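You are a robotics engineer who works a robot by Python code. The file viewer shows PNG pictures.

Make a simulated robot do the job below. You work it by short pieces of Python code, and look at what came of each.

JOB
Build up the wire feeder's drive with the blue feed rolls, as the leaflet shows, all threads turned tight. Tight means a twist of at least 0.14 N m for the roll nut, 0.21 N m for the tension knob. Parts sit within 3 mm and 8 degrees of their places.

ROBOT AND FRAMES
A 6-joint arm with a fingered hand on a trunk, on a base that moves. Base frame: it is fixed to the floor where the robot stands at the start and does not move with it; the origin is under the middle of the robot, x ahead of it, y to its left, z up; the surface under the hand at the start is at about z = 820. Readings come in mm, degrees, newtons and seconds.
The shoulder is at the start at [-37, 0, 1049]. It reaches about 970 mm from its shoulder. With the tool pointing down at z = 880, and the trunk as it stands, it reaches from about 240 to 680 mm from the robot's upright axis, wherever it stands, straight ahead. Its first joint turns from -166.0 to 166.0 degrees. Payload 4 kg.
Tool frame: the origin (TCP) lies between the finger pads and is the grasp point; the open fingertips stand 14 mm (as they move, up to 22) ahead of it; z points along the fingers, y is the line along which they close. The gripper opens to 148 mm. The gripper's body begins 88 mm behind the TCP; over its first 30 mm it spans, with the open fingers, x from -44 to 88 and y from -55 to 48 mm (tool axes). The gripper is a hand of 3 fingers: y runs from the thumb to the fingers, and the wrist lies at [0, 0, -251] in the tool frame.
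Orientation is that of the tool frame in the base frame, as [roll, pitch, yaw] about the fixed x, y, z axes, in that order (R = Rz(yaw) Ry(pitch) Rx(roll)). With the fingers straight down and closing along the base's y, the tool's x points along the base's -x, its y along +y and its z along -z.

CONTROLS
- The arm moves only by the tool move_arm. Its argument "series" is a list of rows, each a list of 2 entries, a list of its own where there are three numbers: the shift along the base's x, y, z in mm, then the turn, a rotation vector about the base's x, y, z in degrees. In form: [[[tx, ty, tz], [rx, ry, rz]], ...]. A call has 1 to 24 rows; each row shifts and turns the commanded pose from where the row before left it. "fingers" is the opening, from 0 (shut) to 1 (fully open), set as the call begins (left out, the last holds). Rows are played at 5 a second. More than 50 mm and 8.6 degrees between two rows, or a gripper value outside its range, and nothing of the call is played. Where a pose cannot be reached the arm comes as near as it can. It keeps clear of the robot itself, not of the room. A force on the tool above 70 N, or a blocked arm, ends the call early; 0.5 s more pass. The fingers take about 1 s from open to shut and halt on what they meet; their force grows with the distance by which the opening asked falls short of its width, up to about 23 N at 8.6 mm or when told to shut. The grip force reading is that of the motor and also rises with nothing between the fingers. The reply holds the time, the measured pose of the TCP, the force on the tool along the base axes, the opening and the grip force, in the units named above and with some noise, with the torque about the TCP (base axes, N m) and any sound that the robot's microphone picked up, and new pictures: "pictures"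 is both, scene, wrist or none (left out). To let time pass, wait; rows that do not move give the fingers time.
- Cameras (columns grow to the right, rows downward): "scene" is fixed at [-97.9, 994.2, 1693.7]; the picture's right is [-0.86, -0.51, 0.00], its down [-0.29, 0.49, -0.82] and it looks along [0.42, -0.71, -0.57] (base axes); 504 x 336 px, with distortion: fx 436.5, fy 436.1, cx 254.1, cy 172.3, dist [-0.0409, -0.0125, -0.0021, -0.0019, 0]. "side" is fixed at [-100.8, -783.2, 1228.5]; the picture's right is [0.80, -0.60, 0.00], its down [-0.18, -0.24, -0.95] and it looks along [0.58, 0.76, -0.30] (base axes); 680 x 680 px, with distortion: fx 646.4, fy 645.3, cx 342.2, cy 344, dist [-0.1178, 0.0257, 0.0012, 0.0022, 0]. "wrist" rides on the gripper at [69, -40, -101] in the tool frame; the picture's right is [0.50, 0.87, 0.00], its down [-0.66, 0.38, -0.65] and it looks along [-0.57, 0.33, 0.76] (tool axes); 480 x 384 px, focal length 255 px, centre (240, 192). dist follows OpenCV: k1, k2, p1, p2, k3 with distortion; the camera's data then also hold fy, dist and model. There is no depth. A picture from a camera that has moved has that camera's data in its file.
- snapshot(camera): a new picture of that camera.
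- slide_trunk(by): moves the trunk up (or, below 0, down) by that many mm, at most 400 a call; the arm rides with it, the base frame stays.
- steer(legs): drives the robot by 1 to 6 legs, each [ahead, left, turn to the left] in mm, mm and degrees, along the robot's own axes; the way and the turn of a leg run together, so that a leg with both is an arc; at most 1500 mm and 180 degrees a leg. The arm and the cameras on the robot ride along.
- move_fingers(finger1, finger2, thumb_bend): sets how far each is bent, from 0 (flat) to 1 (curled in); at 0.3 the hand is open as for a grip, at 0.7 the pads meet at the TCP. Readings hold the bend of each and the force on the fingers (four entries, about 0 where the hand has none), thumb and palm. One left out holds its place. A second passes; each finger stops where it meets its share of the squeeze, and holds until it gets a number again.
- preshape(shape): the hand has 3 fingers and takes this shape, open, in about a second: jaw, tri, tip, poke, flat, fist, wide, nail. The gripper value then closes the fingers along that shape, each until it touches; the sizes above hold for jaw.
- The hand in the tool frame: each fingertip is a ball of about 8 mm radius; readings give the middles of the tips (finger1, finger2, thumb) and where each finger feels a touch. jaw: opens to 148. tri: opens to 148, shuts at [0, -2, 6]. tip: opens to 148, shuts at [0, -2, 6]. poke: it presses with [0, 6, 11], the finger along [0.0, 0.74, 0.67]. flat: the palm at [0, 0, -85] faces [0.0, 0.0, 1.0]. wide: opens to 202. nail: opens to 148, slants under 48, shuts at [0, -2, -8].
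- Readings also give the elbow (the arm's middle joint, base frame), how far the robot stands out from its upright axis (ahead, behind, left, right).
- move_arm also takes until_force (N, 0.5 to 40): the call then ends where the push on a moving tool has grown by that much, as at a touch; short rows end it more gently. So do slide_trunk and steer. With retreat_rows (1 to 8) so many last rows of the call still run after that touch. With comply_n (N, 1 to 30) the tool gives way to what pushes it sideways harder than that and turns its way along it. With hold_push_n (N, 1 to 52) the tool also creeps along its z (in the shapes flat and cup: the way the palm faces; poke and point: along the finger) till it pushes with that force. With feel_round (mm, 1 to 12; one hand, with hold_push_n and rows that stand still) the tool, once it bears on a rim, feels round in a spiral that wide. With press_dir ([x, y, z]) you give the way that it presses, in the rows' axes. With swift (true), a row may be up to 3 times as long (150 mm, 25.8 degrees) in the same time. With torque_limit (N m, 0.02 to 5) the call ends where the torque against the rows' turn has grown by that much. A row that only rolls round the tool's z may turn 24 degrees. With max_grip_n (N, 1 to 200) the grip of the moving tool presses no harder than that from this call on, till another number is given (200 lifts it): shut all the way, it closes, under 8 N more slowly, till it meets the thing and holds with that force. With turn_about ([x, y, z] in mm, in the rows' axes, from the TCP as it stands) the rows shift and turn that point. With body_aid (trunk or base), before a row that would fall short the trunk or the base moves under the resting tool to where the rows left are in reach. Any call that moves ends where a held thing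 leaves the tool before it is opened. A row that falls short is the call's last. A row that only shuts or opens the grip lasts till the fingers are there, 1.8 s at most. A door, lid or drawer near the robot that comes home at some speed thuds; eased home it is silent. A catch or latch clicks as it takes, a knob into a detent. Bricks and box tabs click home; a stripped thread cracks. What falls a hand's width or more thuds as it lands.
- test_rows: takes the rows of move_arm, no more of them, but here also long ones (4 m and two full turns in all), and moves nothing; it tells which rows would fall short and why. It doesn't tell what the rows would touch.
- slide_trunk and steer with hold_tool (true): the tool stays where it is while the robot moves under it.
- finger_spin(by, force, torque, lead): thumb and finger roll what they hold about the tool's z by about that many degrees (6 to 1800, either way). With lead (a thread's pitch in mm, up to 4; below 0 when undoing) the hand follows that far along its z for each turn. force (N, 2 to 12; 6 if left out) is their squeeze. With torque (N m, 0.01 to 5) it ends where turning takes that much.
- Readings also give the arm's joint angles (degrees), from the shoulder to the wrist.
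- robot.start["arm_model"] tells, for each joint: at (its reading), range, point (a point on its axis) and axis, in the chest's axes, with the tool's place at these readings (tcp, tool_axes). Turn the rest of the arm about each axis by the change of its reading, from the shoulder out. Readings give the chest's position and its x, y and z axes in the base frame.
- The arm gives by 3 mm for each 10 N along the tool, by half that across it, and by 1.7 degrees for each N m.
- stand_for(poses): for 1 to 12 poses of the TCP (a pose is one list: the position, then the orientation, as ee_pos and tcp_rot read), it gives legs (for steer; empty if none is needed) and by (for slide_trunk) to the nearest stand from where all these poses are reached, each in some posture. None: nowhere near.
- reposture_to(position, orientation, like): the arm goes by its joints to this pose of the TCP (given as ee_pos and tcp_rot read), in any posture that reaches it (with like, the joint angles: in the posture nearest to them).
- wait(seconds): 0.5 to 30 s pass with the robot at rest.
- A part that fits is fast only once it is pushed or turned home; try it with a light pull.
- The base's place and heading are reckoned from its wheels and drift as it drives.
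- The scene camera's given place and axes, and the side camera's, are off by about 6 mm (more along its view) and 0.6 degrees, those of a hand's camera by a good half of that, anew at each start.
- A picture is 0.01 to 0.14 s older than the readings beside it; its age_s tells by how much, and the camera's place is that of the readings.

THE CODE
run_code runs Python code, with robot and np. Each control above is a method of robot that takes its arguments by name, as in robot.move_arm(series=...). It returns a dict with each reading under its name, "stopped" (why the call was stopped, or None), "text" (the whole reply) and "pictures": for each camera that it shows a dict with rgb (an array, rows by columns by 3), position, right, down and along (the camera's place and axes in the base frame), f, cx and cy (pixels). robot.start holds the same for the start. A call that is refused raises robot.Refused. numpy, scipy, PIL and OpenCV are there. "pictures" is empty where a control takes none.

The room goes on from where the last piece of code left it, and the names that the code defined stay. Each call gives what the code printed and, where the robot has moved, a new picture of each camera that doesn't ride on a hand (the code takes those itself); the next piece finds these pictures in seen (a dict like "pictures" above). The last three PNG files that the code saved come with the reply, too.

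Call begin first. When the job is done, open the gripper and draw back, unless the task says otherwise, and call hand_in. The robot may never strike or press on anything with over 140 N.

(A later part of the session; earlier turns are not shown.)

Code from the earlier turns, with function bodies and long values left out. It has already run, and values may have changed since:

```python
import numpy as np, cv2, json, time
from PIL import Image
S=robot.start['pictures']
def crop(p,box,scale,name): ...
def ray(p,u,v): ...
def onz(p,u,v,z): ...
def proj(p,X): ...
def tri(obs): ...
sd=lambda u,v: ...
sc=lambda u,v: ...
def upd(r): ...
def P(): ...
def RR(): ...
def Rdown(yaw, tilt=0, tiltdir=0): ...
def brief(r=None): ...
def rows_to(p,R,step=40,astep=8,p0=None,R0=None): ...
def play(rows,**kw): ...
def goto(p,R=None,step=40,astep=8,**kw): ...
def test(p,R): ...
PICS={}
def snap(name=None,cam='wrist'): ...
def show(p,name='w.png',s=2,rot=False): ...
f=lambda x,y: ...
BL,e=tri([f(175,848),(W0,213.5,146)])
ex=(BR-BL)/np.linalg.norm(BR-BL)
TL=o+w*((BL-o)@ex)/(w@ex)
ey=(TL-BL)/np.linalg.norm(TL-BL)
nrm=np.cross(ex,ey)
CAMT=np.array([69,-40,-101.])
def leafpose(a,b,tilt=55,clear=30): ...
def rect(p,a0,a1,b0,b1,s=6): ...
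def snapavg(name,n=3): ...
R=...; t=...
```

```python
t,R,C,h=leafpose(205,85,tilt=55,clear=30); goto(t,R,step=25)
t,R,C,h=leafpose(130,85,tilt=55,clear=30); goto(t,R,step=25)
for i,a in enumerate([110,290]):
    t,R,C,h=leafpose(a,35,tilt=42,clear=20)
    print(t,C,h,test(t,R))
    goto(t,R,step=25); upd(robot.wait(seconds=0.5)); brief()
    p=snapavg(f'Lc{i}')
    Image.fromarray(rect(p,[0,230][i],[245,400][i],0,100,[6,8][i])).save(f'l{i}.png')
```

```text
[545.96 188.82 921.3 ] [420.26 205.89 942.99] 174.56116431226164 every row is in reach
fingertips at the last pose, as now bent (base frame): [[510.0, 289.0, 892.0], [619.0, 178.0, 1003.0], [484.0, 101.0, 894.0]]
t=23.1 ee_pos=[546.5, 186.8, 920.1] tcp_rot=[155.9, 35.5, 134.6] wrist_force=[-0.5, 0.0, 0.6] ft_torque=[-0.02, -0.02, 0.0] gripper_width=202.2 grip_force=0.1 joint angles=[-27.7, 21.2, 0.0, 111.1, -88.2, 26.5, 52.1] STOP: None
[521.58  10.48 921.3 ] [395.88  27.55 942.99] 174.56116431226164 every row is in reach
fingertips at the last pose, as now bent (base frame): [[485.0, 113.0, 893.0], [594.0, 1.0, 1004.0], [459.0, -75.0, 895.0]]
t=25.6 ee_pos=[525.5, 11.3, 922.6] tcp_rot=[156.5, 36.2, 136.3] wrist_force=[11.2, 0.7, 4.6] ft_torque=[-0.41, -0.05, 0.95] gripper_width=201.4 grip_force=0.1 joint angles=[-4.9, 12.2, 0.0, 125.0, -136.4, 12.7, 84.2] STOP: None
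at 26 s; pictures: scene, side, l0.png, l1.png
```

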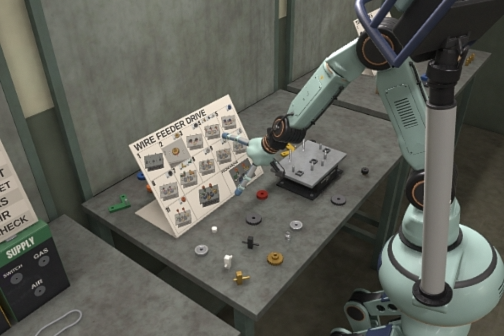

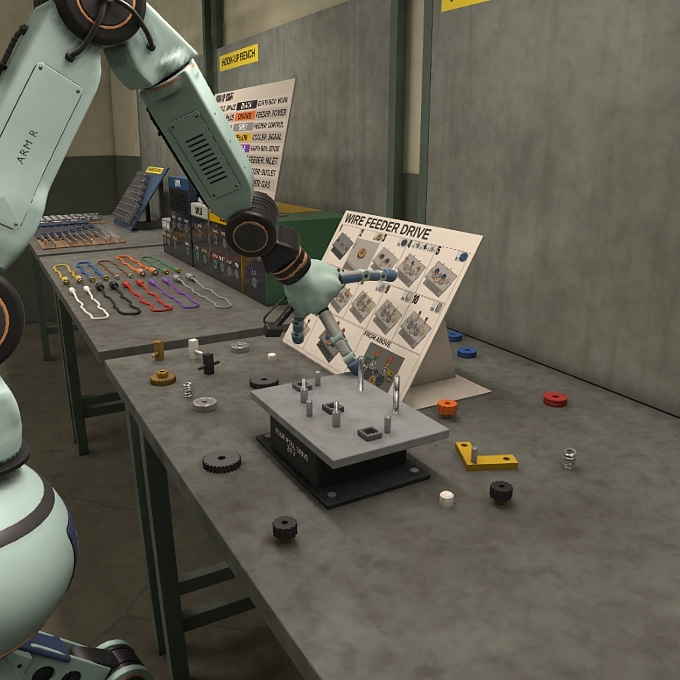

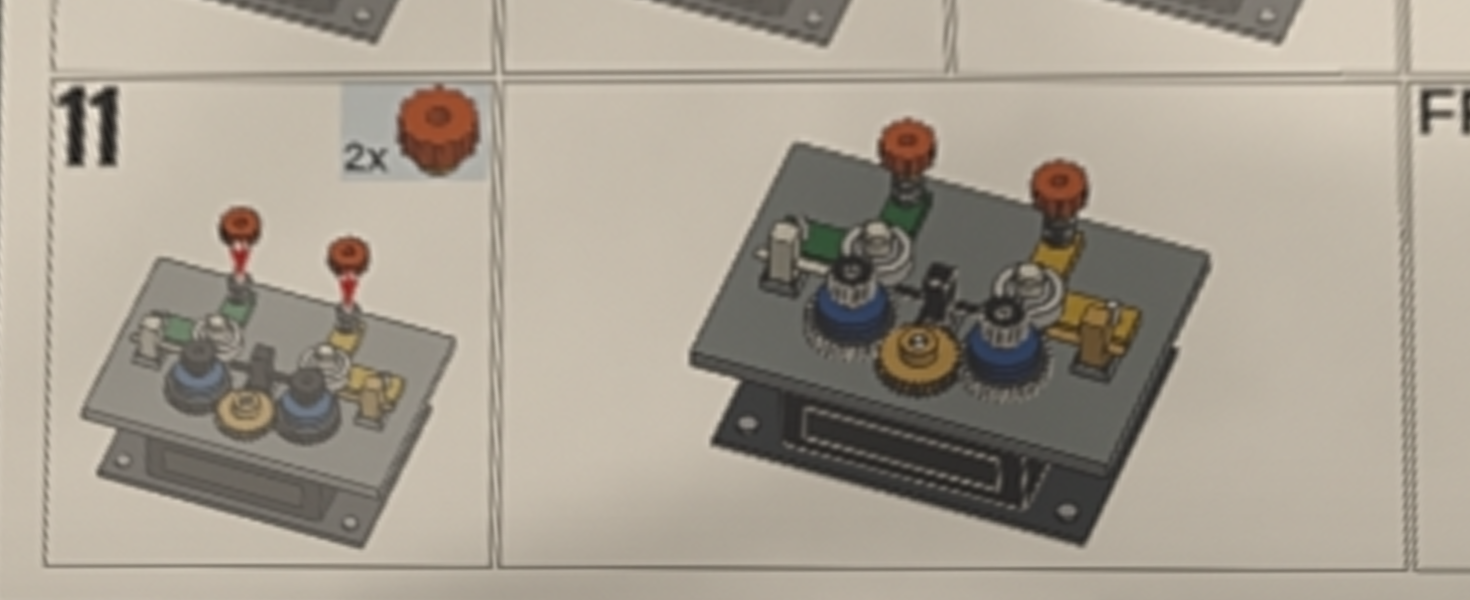

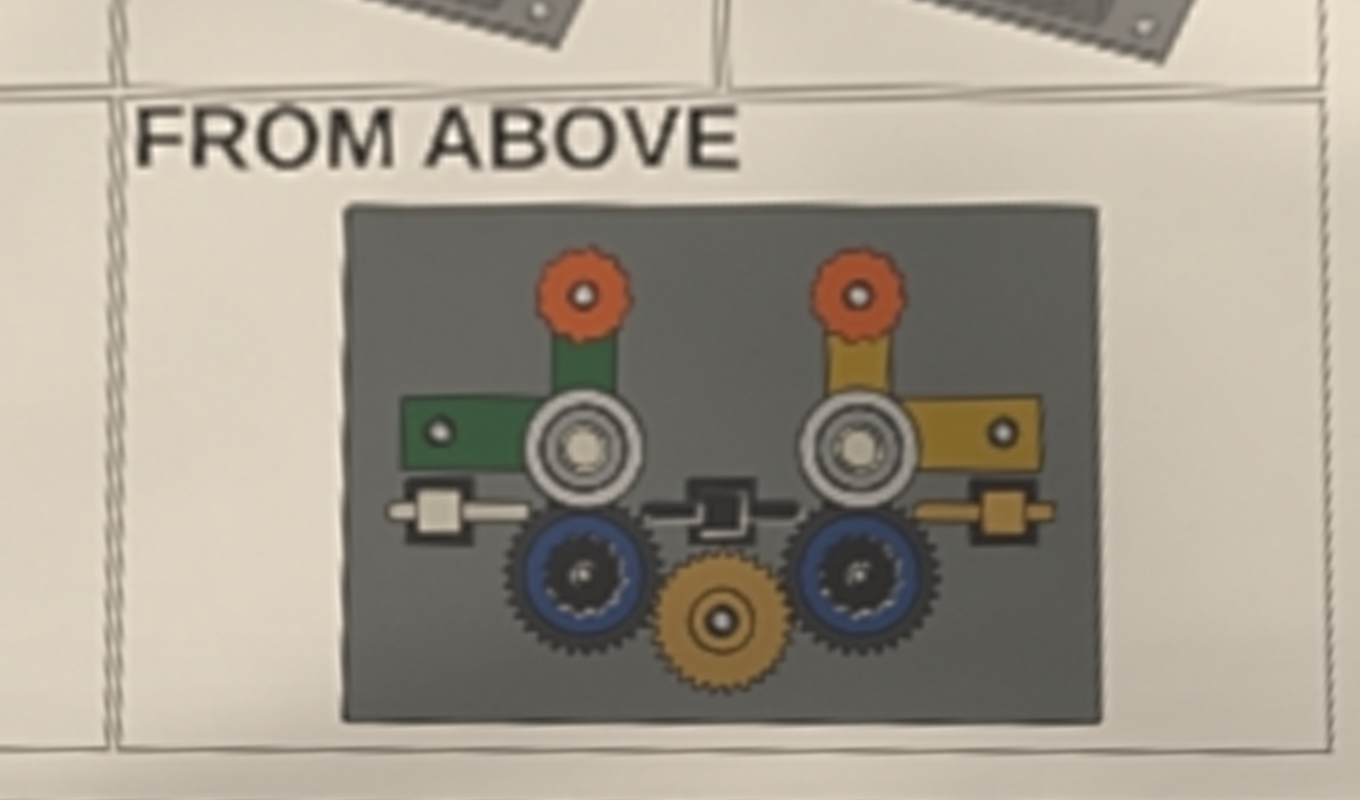

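```python
r=play([[[3,2,5],[0,0,0]],[[2,5,10],[0,0,0]],[[0,15,20],[0,0,0]],[[-10,20,25],[0,0,0]]]); brief()
goto([480,80,1050],Rdown(-37,25,-7)); brief()
goto([380,60,1080],Rdown(-37,0,-7)); brief()
p=snap('side1','side')
a=S['side']['rgb'][340:530,230:480];b=p['rgb'][340:530,230:480]
Image.fromarray(np.hstack([a,b,np.clip(np.abs(a.astype(int)-b)*4,0,255).astype('u1')])).resize((1500,380)).save('a.png')
show(snap('O0'),rot=True)
```

```text
t=26.9 ee_pos=[516.4, 54.2, 981.4] tcp_rot=[155.6, 35.4, 134.2] wrist_force=[-1.1, 0.6, 0.2] ft_torque=[0.01, -0.01, -0.02] gripper_width=201.0 grip_force=0.1 joint angles=[-11.9, 5.2, 0.0, 122.8, -85.1, 14.5, 38.3] STOP: None
t=28.1 ee_pos=[479.1, 79.3, 1049.6] tcp_rot=[166.9, 21.7, 140.8] wrist_force=[-0.6, 0.7, 0.2] ft_torque=[-0.04, -0.01, -0.01] gripper_width=201.0 grip_force=0.1 joint angles=[-14.2, -0.4, 0.0, 109.4, -18.0, 38.5, -27.9] STOP: None
t=29.3 ee_pos=[380.1, 59.7, 1081.5] tcp_rot=[-180.0, -0.1, 143.0] wrist_force=[-0.3, -0.4, 0.5] ft_torque=[-0.01, -0.02, -0.02] gripper_width=201.0 grip_force=0.0 joint angles=[-9.4, -2.9, 0.0, 102.7, -1.7, 70.2, -43.2] STOP: None
at 29 s; pictures: scene, side, a.png, w.png
```

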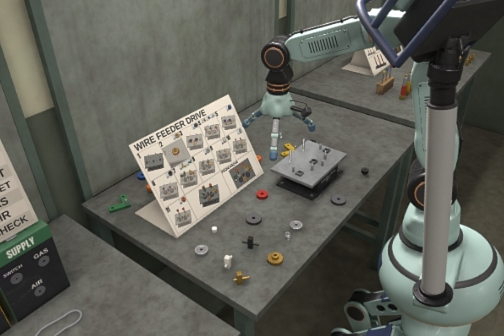

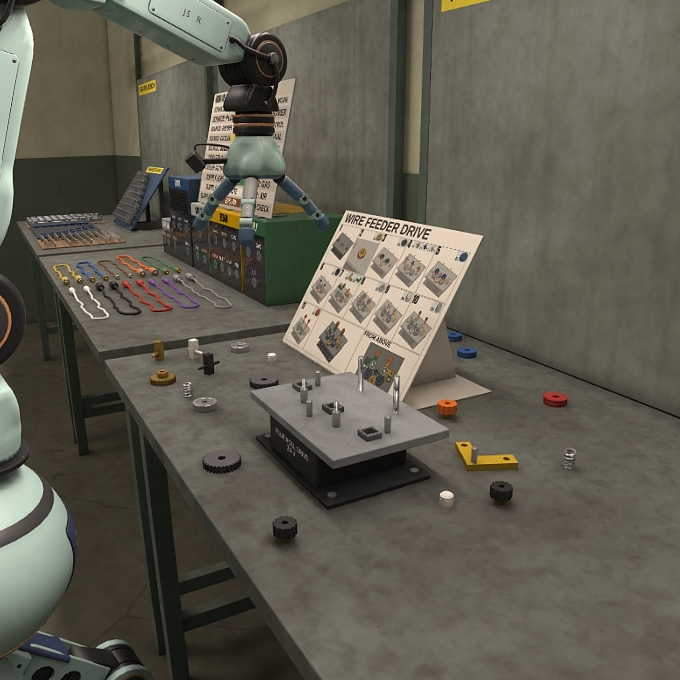

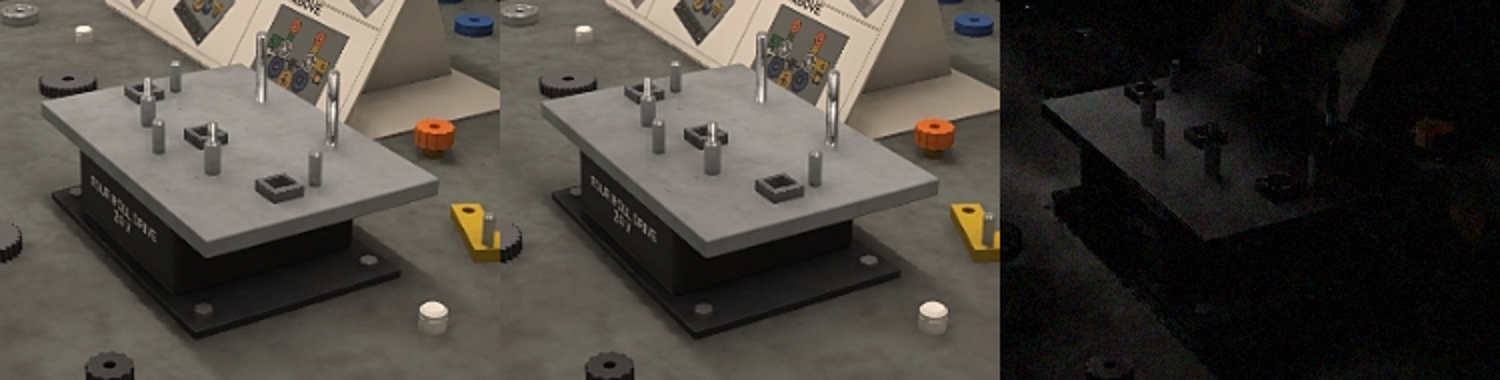

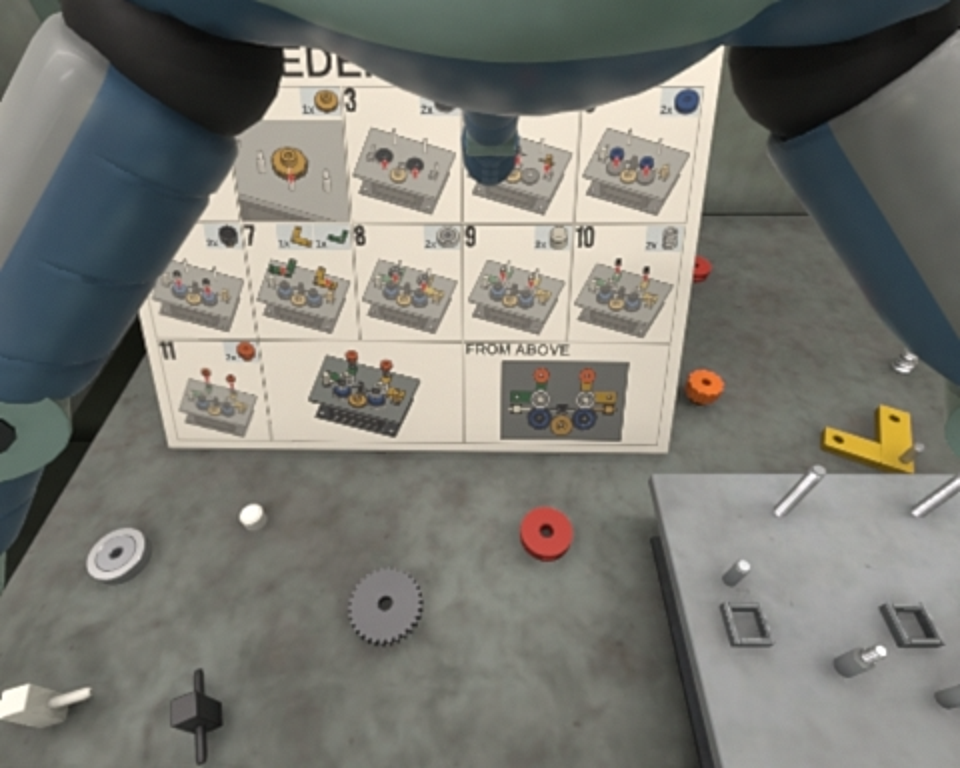

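```python
Z=[[0,0,0],[0,0,0]]
FT={}
ims=[]
for sh in ['tri','tip','nail']:
    r=upd(robot.preshape(shape=sh))
    for g in [0.5,0.35,0.25,0.15,0.08,0.0]:
        r=upd(robot.move_arm(series=[Z]*3,fingers=g))
        print(sh,g,r['gripper_width'],r['bend'],r['fingertips'],r['grip_force'])
        if g in (0.25,0.0):
            ims.append(snap()['rgb'][::-1,::-1])
            if g==0.25: PICS['side_'+sh]=snap(cam='side')
Image.fromarray(np.vstack([np.hstack(ims[0::2]),np.hstack(ims[1::2])])).save('a.png')
Image.fromarray(np.hstack([PICS['side_'+s]['rgb'][130:260,190:320] for s in ['tri','tip','nail']])).resize((1560,520),Image.BICUBIC).save('b.png')
print(r['text'])
```

```text
tri 0.5 73.3 [0.5, 0.5, 0.5] [[38.3, 22.6, 5.9], [-38.8, 22.1, 5.9], [0.7, -44.7, 5.8]] 0.0
tri 0.35 50.5 [0.56, 0.56, 0.57] [[28.7, 17.3, 5.6], [-28.7, 17.0, 6.3], [0.7, -32.3, 5.8]] 0.2
tri 0.25 36.2 [0.6, 0.6, 0.6] [[21.9, 13.4, 5.9], [-22.8, 13.2, 5.2], [0.5, -27.5, 5.9]] 0.1
tri 0.15 22.0 [0.65, 0.65, 0.64] [[14.6, 9.3, 5.9], [-14.5, 8.8, 6.4], [-0.7, -18.6, 5.7]] 0.0
tri 0.08 12.7 [0.67, 0.67, 0.66] [[11.7, 7.1, 5.8], [-11.4, 6.3, 6.3], [-0.3, -13.7, 4.1]] 0.1
tri 0.0 0.0 [0.71, 0.7, 0.7] [[4.8, 3.2, 8.1], [-4.5, 3.4, 7.1], [0.3, -6.0, 5.2]] 23.4
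tip 0.5 73.6 [0.5, 0.5, 0.5] [[38.2, 22.4, 6.2], [-37.9, 22.3, 5.9], [-0.7, -45.5, 5.9]] 0.1
tip 0.35 52.4 [0.57, 0.57, 0.56] [[27.1, 16.7, 4.3], [-28.7, 15.2, 5.9], [-0.5, -34.3, 6.2]] 0.1
tip 0.25 37.0 [0.6, 0.6, 0.6] [[23.8, 12.8, 6.1], [-22.1, 13.4, 5.6], [0.3, -26.2, 5.2]] 0.1
tip 0.15 23.8 [0.64, 0.64, 0.63] [[15.9, 10.0, 5.9], [-15.6, 10.2, 6.1], [-0.3, -18.4, 5.5]] 0.0
tip 0.08 11.4 [0.67, 0.67, 0.67] [[11.5, 6.2, 6.2], [-10.8, 7.6, 6.2], [0.3, -13.2, 6.3]] 0.1
tip 0.0 0.0 [0.71, 0.71, 0.7] [[4.7, 2.9, 5.1], [-5.4, 2.8, 6.3], [0.6, -5.5, 6.5]] 22.8
nail 0.5 72.6 [0.5, 0.5, 0.5] [[39.2, 21.9, 6.7], [-38.8, 21.8, 6.6], [0.1, -43.9, 5.6]] 0.1
nail 0.35 50.1 [0.6, 0.6, 0.44] [[27.9, 16.2, -5.8], [-28.0, 15.8, -5.9], [-0.4, -32.7, -6.1]] 0.0
nail 0.25 38.2 [0.65, 0.65, 0.53] [[22.6, 13.0, -8.0], [-24.5, 13.6, -8.4], [-0.9, -27.5, -7.7]] 0.0
nail 0.15 22.2 [0.7, 0.7, 0.57] [[16.5, 8.5, -8.2], [-16.1, 9.1, -8.7], [0.2, -20.1, -8.8]] 0.0
nail 0.08 11.8 [0.72, 0.72, 0.6] [[11.7, 5.9, -9.1], [-11.6, 7.3, -7.7], [-0.5, -13.8, -8.4]] 0.1
nail 0.0 0.0 [0.75, 0.75, 0.65] [[6.3, 2.8, -8.0], [-5.2, 3.8, -7.3], [-0.1, -5.9, -8.7]] 23.2
t: 58.8
ee_pos: [380.4, 59.0, 1082.4]
tcp_rot: [-179.8, -0.2, 143.0]
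wrist_force: [-0.3, -0.3, -0.7]
mean force: [0.15, -0.04, 0.07]
ft_torque: [-0.02, 0.0, 0.03]
gripper_width: 0.0
grip_force: 23.2
shape: nail
bend: [0.75, 0.75, 0.65]
finger forces: [0.1, 0.0, 0.0, 0.0, 0.0, 0.0]
fingertips: [[6.3, 2.8, -8.0], [-5.2, 3.8, -7.3], [-0.1, -5.9, -8.7]]
joint angles: [-9.4, -2.9, 0.0, 102.6, -1.8, 70.4, -43.1]
elbow: [50.6, 3.6, 1415.6]
joints allow a turn about the tool's z of: [210.0, -130.0]
trunk travel left (down, up): [-200.0, 117.0]
robot x, y, heading: [2.0, 2.7, -0.3]
stands out: [442.0, 309.0, 353.0, 260.0]
chest position: [-65.2, 0.0, 1053.1]
chest axes: [[0.9839, 0.0, -0.1789], [0.0, 1.0, 0.0], [0.1789, 0.0, 0.9839]]
at 59 s; pictures: scene, side, a.png, b.png
```

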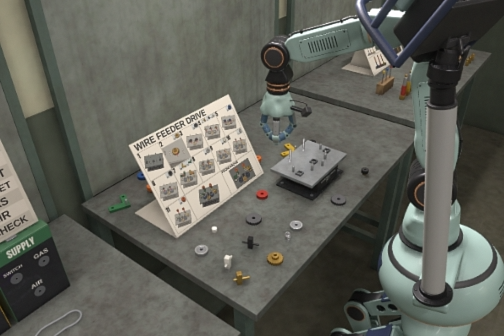

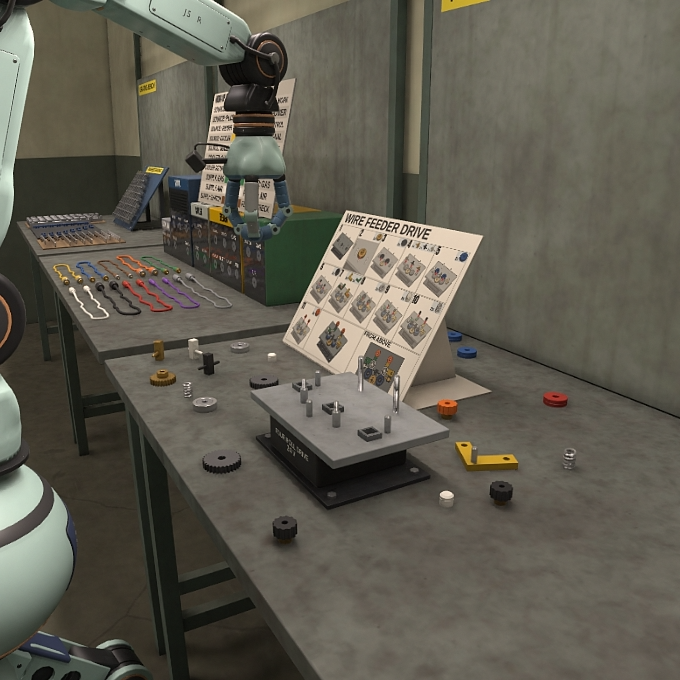

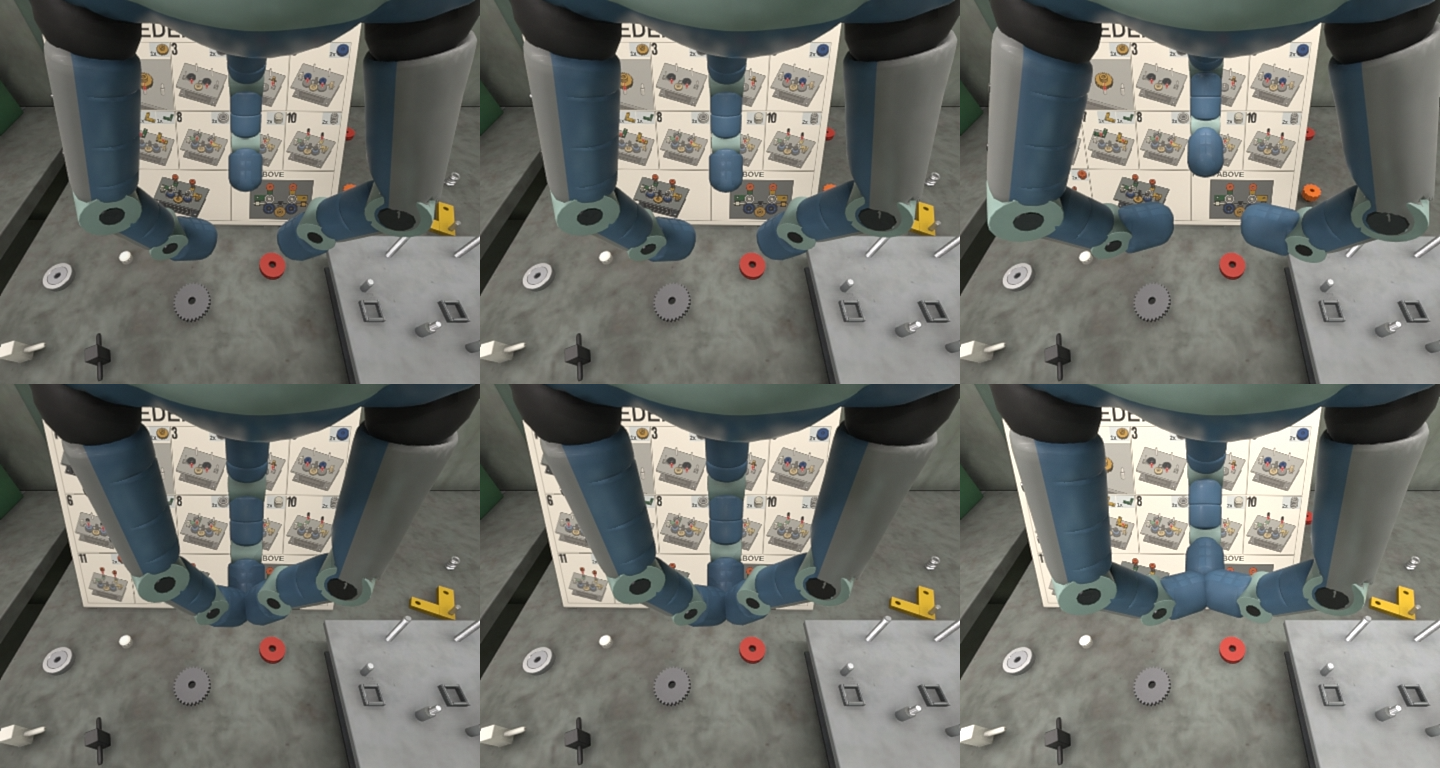

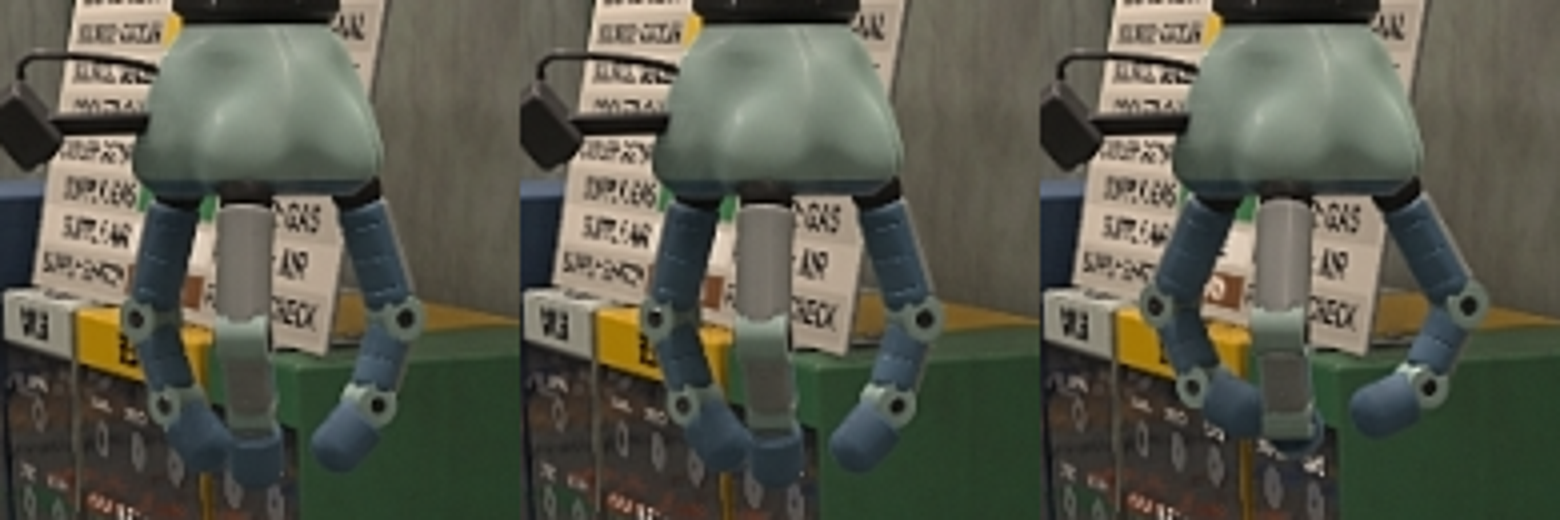

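```python
upd(robot.preshape(shape='wide'))
def yaw_now():
    x=RR().apply([0,1,0]); return np.degrees(np.arctan2(-x[0],x[1]))
YAW={'v':-37.}
def gotoy(p,yaw,tilt=0,tiltdir=0,step=40,**kw):
    # go with an explicit (unwrapped) yaw; splits big turns
    y0=YAW['v']+((yaw_now()-YAW['v']+180)%360-180)
    n=int(np.ceil(abs(yaw-y0)/150)) or 1
    p0=P();R0=RR();rows=[];pp=p0;Rp=R0
    for i in range(1,n+1):
        pi=p0+(np.array(p,float)-p0)*i/n
        Ri=Rdown(y0+(yaw-y0)*i/n,tilt if i==n else 0,tiltdir)
        rows+=rows_to(pi,Ri,step,8,pp,Rp);pp=pi;Rp=Ri
    r=play(rows,**kw)
    YAW['v']=yaw
    e=np.linalg.norm(P()-np.array(p)); ea=np.degrees((RR()*Rp.inv()).magnitude())
    if (e>4 or ea>2) and not r['stopped']: print('gotoy off by',e,ea, r['text'][-300:])
    return r
def settle():
    return upd(robot.wait(seconds=0.5))
ims=[]
for i,(pos,yaw) in enumerate([((360,-160,1000),-37),((370,-160,1000),45),((370,-160,1000),-120),((370,-160,1000),-210),((370,-110,975),-37),((365,-200,975),-37)]):
    gotoy(pos,yaw); settle(); brief()
    ims.append(snapavg(f'P{i}')['rgb'])
Image.fromarray(np.vstack([np.hstack(ims[:3]),np.hstack(ims[3:])])).save('a.png')
```

```text
t=61.9 ee_pos=[359.7, -159.6, 999.6] tcp_rot=[180.0, -0.1, 142.9] wrist_force=[-0.3, 0.4, 0.7] ft_torque=[0.0, -0.01, -0.02] gripper_width=199.6 grip_force=0.1 joint angles=[24.2, 2.9, 0.0, 110.5, 5.0, 57.3, -79.5] STOP: None
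t=65.0 ee_pos=[370.8, -159.1, 998.8] tcp_rot=[179.7, 0.0, -135.2] wrist_force=[0.7, 0.6, 0.2] ft_torque=[0.03, 0.01, 0.01] gripper_width=199.6 grip_force=0.1 joint angles=[23.7, 4.4, 0.0, 108.7, 5.1, 57.9, -160.9] STOP: None
t=70.5 ee_pos=[369.5, -158.4, 1000.5] tcp_rot=[-180.0, 0.2, 60.0] wrist_force=[0.0, 0.3, -0.2] ft_torque=[0.0, 0.01, 0.03] gripper_width=199.6 grip_force=0.2 joint angles=[23.4, 4.2, 0.0, 108.6, 4.6, 58.0, 4.4] STOP: None
t=73.7 ee_pos=[370.5, -160.4, 1000.8] tcp_rot=[180.0, 0.0, -30.1] wrist_force=[-0.3, 0.7, -0.5] ft_torque=[0.0, -0.01, -0.01] gripper_width=199.6 grip_force=0.0 joint angles=[23.7, 4.2, 0.0, 108.6, 4.8, 57.9, 94.2] STOP: None
t=78.9 ee_pos=[370.2, -108.7, 973.0] tcp_rot=[-180.0, 0.2, 143.0] wrist_force=[0.1, 0.0, 0.6] ft_torque=[0.01, -0.01, 0.01] gripper_width=199.6 grip_force=0.1 joint angles=[16.4, 3.5, 0.0, 114.0, 3.5, 52.6, -71.2] STOP: None
t=80.5 ee_pos=[364.5, -201.1, 975.8] tcp_rot=[-179.7, -0.2, 143.0] wrist_force=[0.3, -0.2, -0.6] ft_torque=[-0.02, -0.04, 0.04] gripper_width=199.6 grip_force=0.2 joint angles=[28.8, 7.9, 0.0, 108.2, 5.7, 55.2, -84.7] STOP: None
at 80 s; pictures: scene, side, a.png
```

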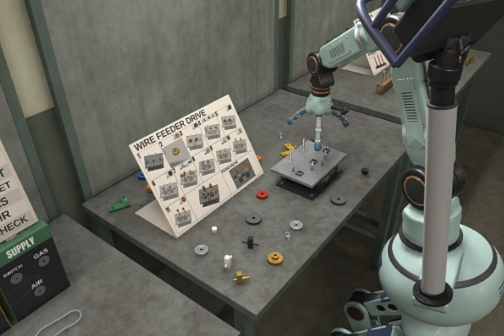

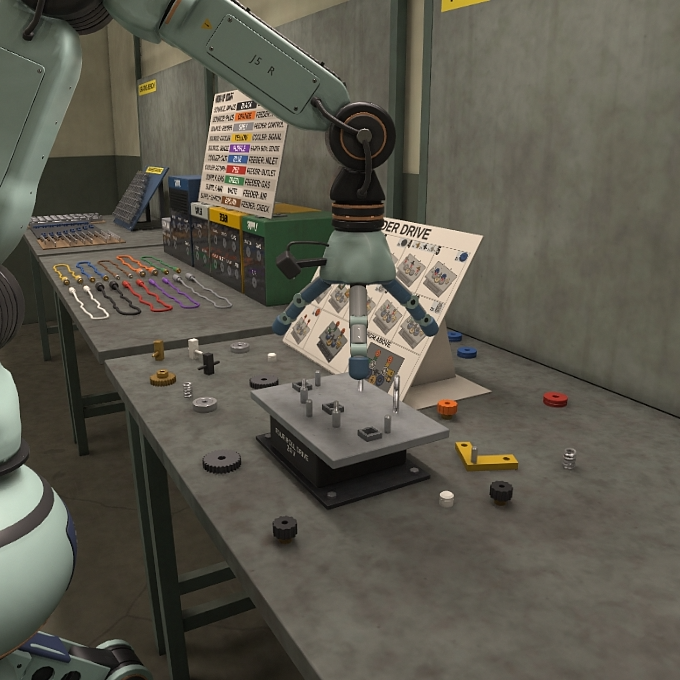

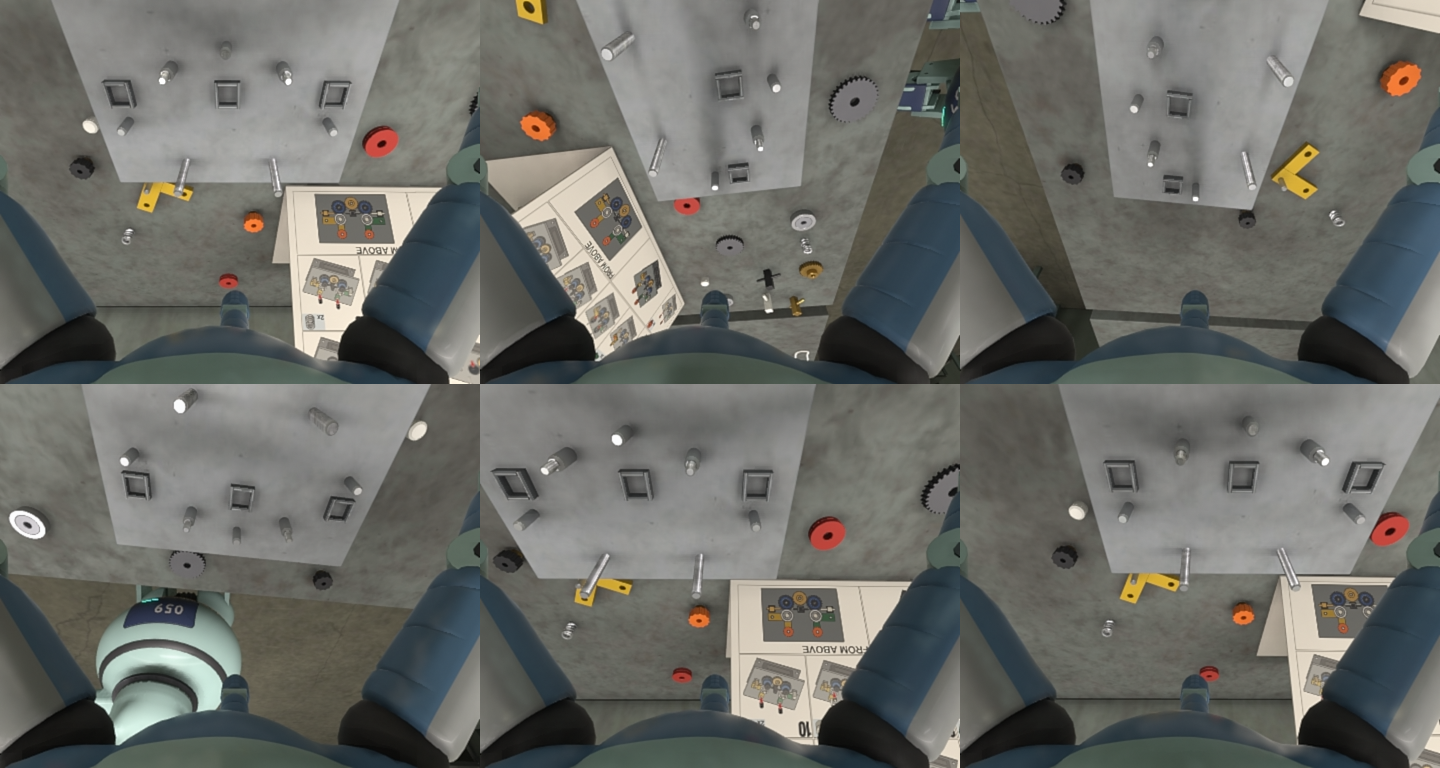

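```python
def ortho(p,x0,x1,y0,y1,z,s=4,interp=cv2.INTER_CUBIC):
    # picture: up = +x, right = -y
    Yg,Xg=np.meshgrid(y1-np.arange(0,int((y1-y0)*s))/s,x1-np.arange(0,int((x1-x0)*s))/s)
    X=np.stack([Xg,Yg,np.full_like(Xg,z)],-1)-p['position']
    d=X@p['along'];u=X@p['right']/d*p['f']+p['cx']-.5;v=X@p['down']/d*p['f']+p['cy']-.5
    u[d<=0]=-10
    return cv2.remap(p['rgb'],u.astype('f4'),v.astype('f4'),interp)
o=[ortho(PICS[f'P{i}'],270,480,-300,-20,890,2) for i in range(6)]
Image.fromarray(np.vstack([np.hstack(o[:3]),np.hstack(o[3:])])).save('a.png')
for i in range(6):
    p=PICS[f'P{i}']; Rm=p['R'].as_matrix()
    print(Rm.T@(p['position']-p['tcp']),Rm.T@p['right']*100,Rm.T@p['along']*100)
```

```text
[  67.25  -40.45 -100.68] [50.22 86.47  0.04] [-56.62  32.85  75.6 ]
[ 69.72 -40.18 -98.31] [50.17 86.5  -0.11] [-56.67  32.97  75.5 ]
[  68.87  -38.11 -100.24] [50.08 86.56  0.14] [-56.61  32.63  75.7 ]
[ 69.74 -40.2  -98.5 ] [50.   86.61 -0.17] [-56.71  32.88  75.52]
[ 67.7  -39.63 -99.94] [49.91 86.65 -0.01] [-56.6   32.62  75.71]
[  68.12  -39.7  -100.36] [49.88 86.67  0.07] [-56.77  32.6   75.59]
at 80 s; pictures: a.png
```

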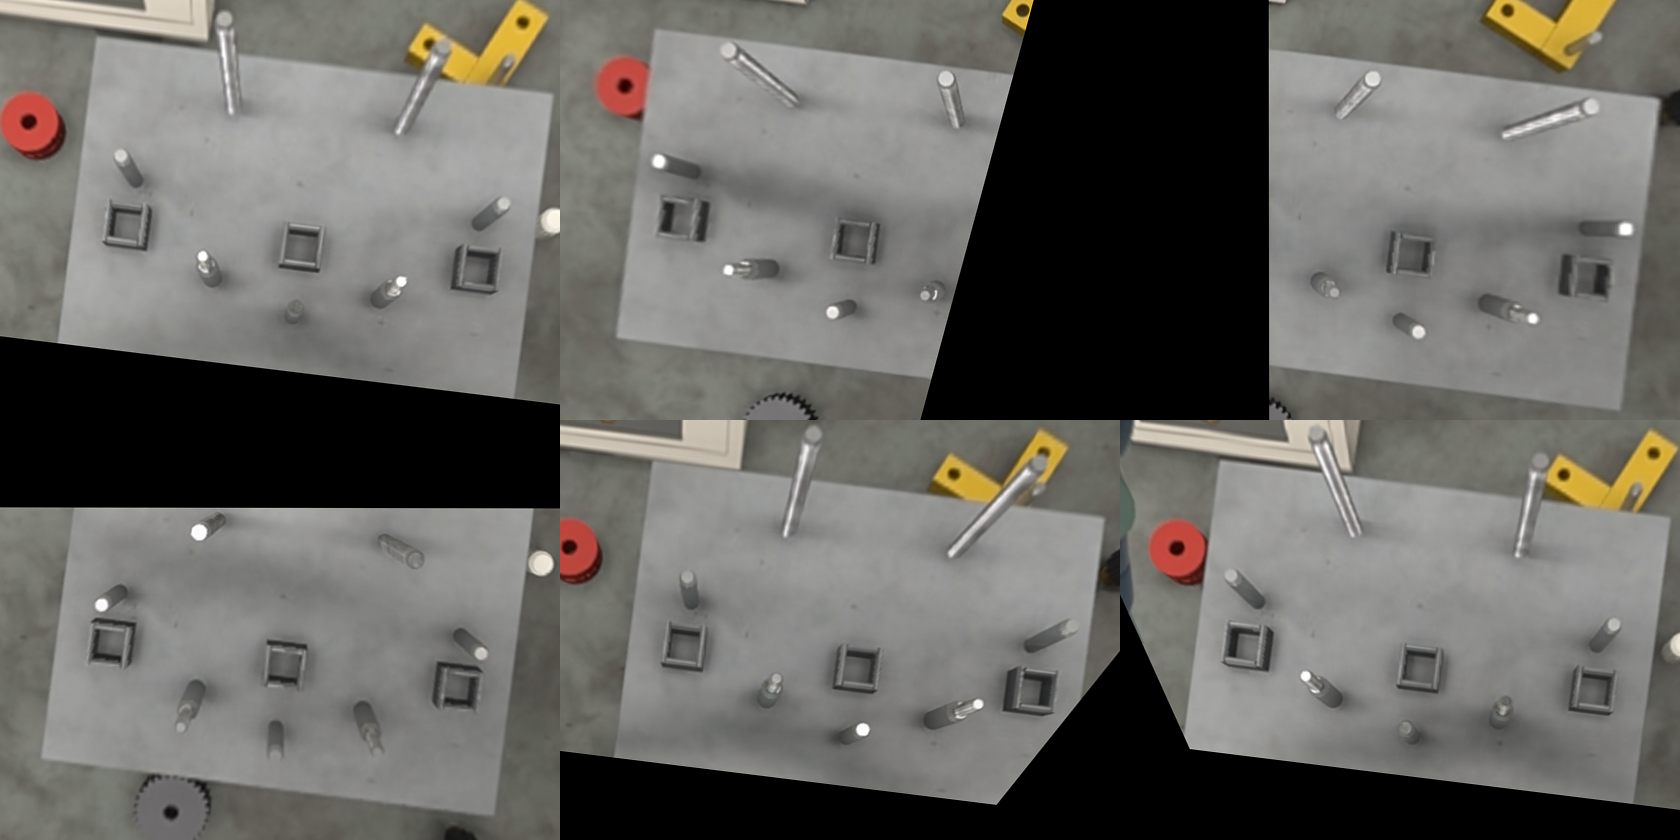

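```python
A=[];B=[];C=[]
for i in range(8):
    r=settle(); A.append(r['ee_pos']+r['tcp_rot']+r['joint angles'])
    p=snap(); B.append(np.r_[p['position'],p['along']*100])
print(np.array(A));print(np.array(B))
print(robot.snapshot(camera='wrist')['text'])
r=robot.move_arm(series=[Z],pictures='wrist'); print(r['ee_pos'],r['pictures']['wrist']['position'])
```

```text
[[ 364.5 -201.1  975.8 -179.7   -0.2  143.    28.8    7.8    0.   108.2    5.7   55.2  -84.6]
 [ 364.5 -201.1  975.8 -179.7   -0.2  143.    28.8    7.8    0.   108.2    5.7   55.2  -84.6]
 [ 364.5 -201.1  975.8 -179.7   -0.2  143.    28.8    7.8    0.   108.2    5.7   55.2  -84.6]
 [ 364.5 -201.1  975.8 -179.7   -0.2  143.    28.8    7.8    0.   108.2    5.7   55.2  -84.6]
 [ 364.5 -201.1  975.8 -179.7   -0.2  143.    28.8    7.9    0.   108.2    5.7   55.2  -84.6]
 [ 364.5 -201.1  975.8 -179.7   -0.2  143.    28.8    7.9    0.   108.2    5.7   55.2  -84.6]
 [ 364.5 -201.1  975.8 -179.7   -0.2  143.    28.8    7.8    0.   108.2    5.7   55.2  -84.6]
 [ 364.5 -201.1  975.8 -179.7   -0.2  143.    28.8    7.8    0.   108.2    5.7   55.2  -84.6]]
[[ 286.8  -191.6  1076.6    64.51   -8.29  -75.95]
 [ 286.8  -191.6  1076.5    64.51   -8.29  -75.96]
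 [ 286.8  -191.6  1076.5    64.51   -8.29  -75.96]
 [ 286.8  -191.6  1076.5    64.51   -8.29  -75.96]
 [ 286.8  -191.6  1076.5    64.51   -8.29  -75.96]
 [ 286.8  -191.6  1076.5    64.51   -8.29  -75.96]
 [ 286.8  -191.6  1076.5    64.51   -8.29  -75.96]
 [ 286.8  -191.6  1076.5    64.51   -8.28  -75.96]]
taken
[364.5, -201.1, 975.8] [ 286.8 -191.6 1076.5]
at 85 s; pictures: scene, side
```

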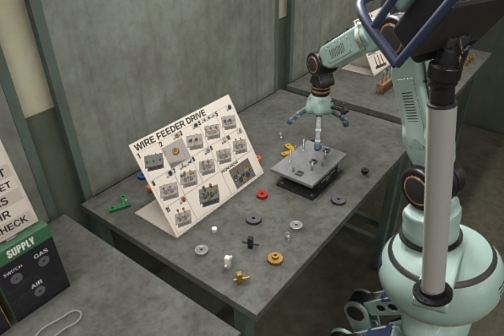

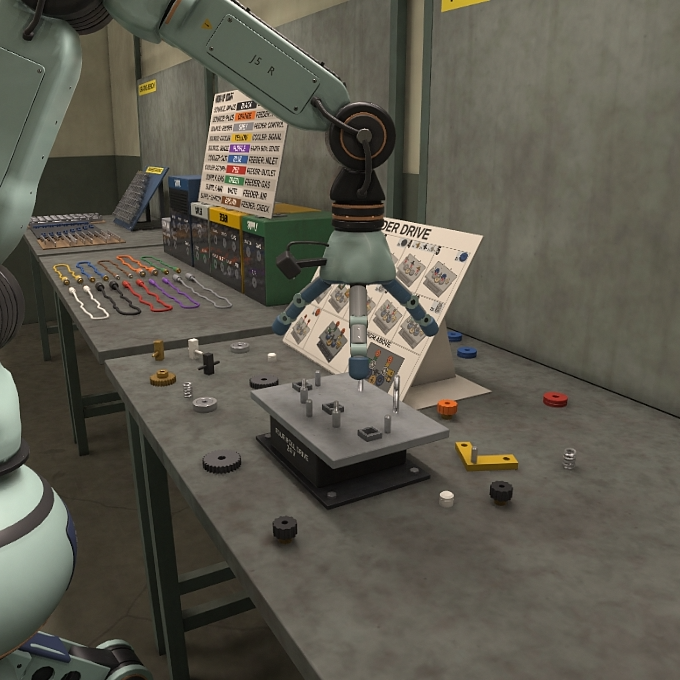

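```python
A=[];B=[];PT=[]
cmd=np.zeros(3)
for d in [(0,0,0),(0,0,5),(0,0,5),(2,0,0),(2,0,0),(0,2,0),(0,2,0),(0.5,0,0),(0.5,0,0),(0,0.5,0),(0,0.5,0),(-5,-5,0),(0,0,-10)]:
    r=upd(robot.move_arm(series=[[list(d),[0,0,0]],Z,Z],pictures='wrist')); cmd+=d
    p=r['pictures']['wrist']; PT.append(p)
    print(d,np.array(r['ee_pos'])-cmd,r['tcp_rot'],p['position']-cmd,p['along']*100,p['right']*100)
```

```text
(0, 0, 0) [ 364.5 -201.1  975.8] [-179.7, -0.2, 143.0] [ 286.8 -191.6 1076.5] [ 64.51  -8.29 -75.96] [12.33 99.24 -0.35]
(0, 0, 5) [ 363.5 -199.9  975.9] [-179.7, -0.3, 143.0] [ 286.7 -191.4 1076.9] [ 64.57  -8.33 -75.91] [12.22 99.25 -0.5 ]
(0, 0, 5) [ 363.1 -201.7  976.4] [-179.7, -0.3, 143.0] [ 286.3 -191.2 1075.9] [ 64.51  -8.03 -76.  ] [12.21 99.26 -0.14]
(2, 0, 0) [ 364.4 -200.4  976.7] [-179.7, -0.2, 143.0] [ 287.5 -190.7 1075.9] [ 64.46  -8.07 -76.02] [12.12 99.26 -0.25]
(2, 0, 0) [ 364.7 -201.4  977. ] [-179.7, -0.2, 143.0] [ 286.9 -190.4 1075.2] [ 64.49  -8.14 -75.98] [12.02 99.27 -0.43]
(0, 2, 0) [ 363.9 -199.3  975.2] [-179.7, -0.3, 143.0] [ 286.8 -190.8 1075.4] [ 64.52  -8.21 -75.96] [12.28 99.24 -0.3 ]
(0, 2, 0) [ 365.8 -200.5  977. ] [-179.7, -0.3, 143.0] [ 287.9 -191.3 1077.1] [ 64.58  -8.23 -75.9 ] [12.13 99.26 -0.44]
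(0.5, 0, 0) [ 365.3 -200.6  977.1] [-179.7, -0.2, 143.0] [ 287.4 -191.3 1077.2] [ 64.6   -8.24 -75.89] [12.15 99.26 -0.44]
(0.5, 0, 0) [ 365.3 -200.1  975.8] [-179.7, -0.2, 143.0] [ 287.3 -190.2 1076.3] [ 64.42  -8.26 -76.04] [12.3  99.24 -0.36]
(0, 0.5, 0) [ 365.3 -200.6  975.8] [-179.7, -0.2, 143.0] [ 287.3 -190.7 1076.3] [ 64.42  -8.26 -76.04] [12.3  99.24 -0.36]
(0, 0.5, 0) [ 365.3 -201.1  975.8] [-179.7, -0.2, 143.0] [ 287.3 -191.2 1076.3] [ 64.42  -8.26 -76.04] [12.3  99.24 -0.35]
(-5, -5, 0) [ 363.8 -200.4  975.7] [-179.6, -0.2, 142.9] [ 286.8 -190.8 1075.9] [ 64.58  -8.17 -75.9 ] [12.23 99.25 -0.28]
(0, 0, -10) [ 363.9 -200.5  976.9] [-179.7, -0.1, 143.0] [ 286.7 -190.5 1076.2] [ 64.57  -8.1  -75.93] [12.33 99.24 -0.1 ]
at 94 s; pictures: scene, side
```

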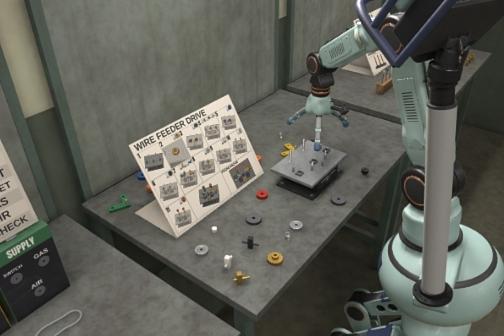

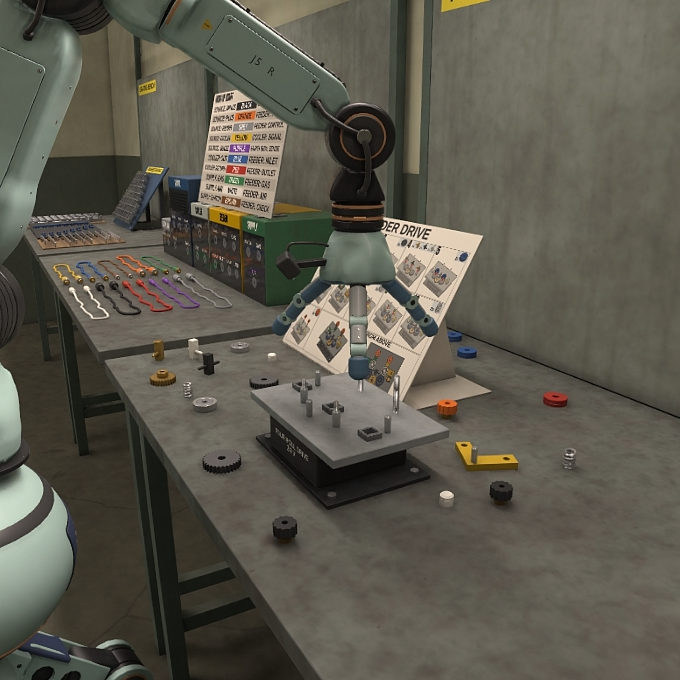

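```python
cmds=np.cumsum([(0,0,0),(0,0,5),(0,0,5),(2,0,0),(2,0,0),(0,2,0),(0,2,0),(0.5,0,0),(0.5,0,0),(0,0.5,0),(0,0.5,0),(-5,-5,0),(0,0,-10)],0)
m={k:np.mean([p[k] for p in PT],0) for k in ['right','down','along']}
pos0=np.mean([p['position']-c for p,c in zip(PT,cmds)],0)
def gray(a): return cv2.cvtColor(a,cv2.COLOR_RGB2GRAY).astype('f4')
def shift_ecc(a,b):
    W=np.eye(2,3,dtype='f4')
    cc,W=cv2.findTransformECC(a,b,W,cv2.MOTION_TRANSLATION,(3,100,1e-5),None,5)
    return W[:,2],cc
ref=None
for p,c in zip(PT,cmds):
    q=dict(p,**m);q['position']=pos0+c
    g=gray(ortho(q,335,380,-175,-130,893,4))
    if ref is None: ref=g
    s,cc=shift_ecc(ref,g);print(c,s/4,round(cc,3))
```

```text
[0. 0. 0.] [ 0. -0.] 1.0
[0. 0. 5.] [-0.24 -0.42] 0.994
[ 0.  0. 10.] [-0.27 -0.42] 0.991
[ 2.  0. 10.] [0.27 0.29] 0.992
[ 4.  0. 10.] [0.59 0.23] 0.982
[ 4.  2. 10.] [0.47 0.06] 0.983
[ 4.  4. 10.] [ 0.38 -0.01] 0.976
[ 4.5  4.  10. ] [ 0.32 -0.42] 0.988
[ 5.  4. 10.] [ 0.85 -0.02] 0.977
[ 5.   4.5 10. ] [ 0.34 -0.05] 0.977
[ 5.  5. 10.] [-0.16 -0.05] 0.985
[ 0.  0. 10.] [ 0.48 -0.59] 0.978
[0. 0. 0.] [0.48 0.02] 0.997
at 94 s; pictures: none, as the robot has not moved
```

```python
ims=[]
plan=[((470,-310,990),-37),((470,-320,990),-120),((470,-320,990),-210),((300,-230,990),-210),((330,0,990),-210),((370,200,970),-210),((370,200,970),-120),((370,200,970),-37),((370,200,970),50)]
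for i,(pos,yaw) in enumerate(plan):
    if i==3: print(test(pos,Rdown(yaw)))
    gotoy(pos,yaw); settle(); brief()
    ims.append(snapavg(f'Q{i}')['rgb'])
Image.fromarray(np.vstack([np.hstack(ims[:3]),np.hstack(ims[3:6]),np.hstack(ims[6:])])).save('a.png')
```

```text
t=95.7 ee_pos=[470.3, -309.0, 988.4] tcp_rot=[179.7, -0.2, 143.0] wrist_force=[0.2, 0.6, 0.3] ft_torque=[0.01, -0.04, 0.03] gripper_width=199.6 grip_force=0.1 joint angles=[33.8, 29.0, 0.0, 72.4, 6.3, 70.4, -88.4] STOP: None
t=98.8 ee_pos=[471.2, -321.5, 991.3] tcp_rot=[-179.9, 0.0, 60.2] wrist_force=[0.6, 0.3, 0.3] ft_torque=[0.01, -0.01, -0.01] gripper_width=199.6 grip_force=0.0 joint angles=[34.5, 29.9, 0.0, 70.5, 6.1, 71.4, -6.3] STOP: None
t=102.2 ee_pos=[469.5, -321.9, 990.1] tcp_rot=[-179.7, 0.0, -30.3] wrist_force=[-0.5, 0.3, 0.7] ft_torque=[-0.01, -0.03, 0.02] gripper_width=199.6 grip_force=0.0 joint angles=[34.7, 29.6, 0.0, 71.2, 6.4, 70.8, 84.0] STOP: None
every row is in reach
fingertips at the last pose, as now bent (base frame): [[356.0, -323.0, 1001.0], [190.0, -228.0, 1001.0], [354.0, -134.0, 1002.0]]
t=104.1 ee_pos=[301.2, -227.4, 988.5] tcp_rot=[179.8, 0.2, -29.8] wrist_force=[0.1, 0.0, -0.1] ft_torque=[-0.02, 0.01, 0.0] gripper_width=199.6 grip_force=0.0 joint angles=[37.1, 2.0, 0.0, 115.3, 7.3, 54.8, 78.9] STOP: None
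t=106.2 ee_pos=[327.8, -1.4, 990.4] tcp_rot=[-180.0, 0.0, -29.8] wrist_force=[-0.3, 0.6, 0.3] ft_torque=[-0.01, -0.01, 0.01] gripper_width=199.6 grip_force=0.0 joint angles=[0.1, -5.8, 0.0, 122.5, 0.0, 53.1, 119.7] STOP: None
t=108.3 ee_pos=[372.0, 200.4, 969.3] tcp_rot=[-179.9, 0.0, -29.8] wrist_force=[0.1, 0.0, -0.6] ft_torque=[-0.01, 0.01, -0.02] gripper_width=199.6 grip_force=0.0 joint angles=[-28.5, 9.2, 0.0, 107.5, -6.0, 54.4, 151.4] STOP: None
t=111.7 ee_pos=[368.1, 200.1, 971.8] tcp_rot=[179.7, -0.2, 59.7] wrist_force=[0.2, -0.2, 0.4] ft_torque=[0.0, 0.03, -0.03] gripper_width=199.6 grip_force=0.2 joint angles=[-28.7, 8.4, 0.0, 108.4, -6.2, 54.0, 62.3] STOP: None
t=114.7 ee_pos=[371.3, 201.6, 968.9] tcp_rot=[-180.0, 0.0, 142.9] wrist_force=[0.9, -0.1, 0.5] ft_torque=[0.03, -0.02, -0.01] gripper_width=199.6 grip_force=0.1 joint angles=[-28.5, 9.1, 0.0, 107.8, -6.1, 54.2, -21.3] STOP: None
t=117.7 ee_pos=[369.7, 200.9, 969.7] tcp_rot=[-179.8, 0.4, -130.3] wrist_force=[-0.1, 0.0, -0.1] ft_torque=[0.0, 0.0, 0.0] gripper_width=199.6 grip_force=0.0 joint angles=[-28.5, 8.7, 0.0, 108.2, -6.1, 53.8, -108.1] STOP: None
at 118 s; pictures: scene, side, a.png
```

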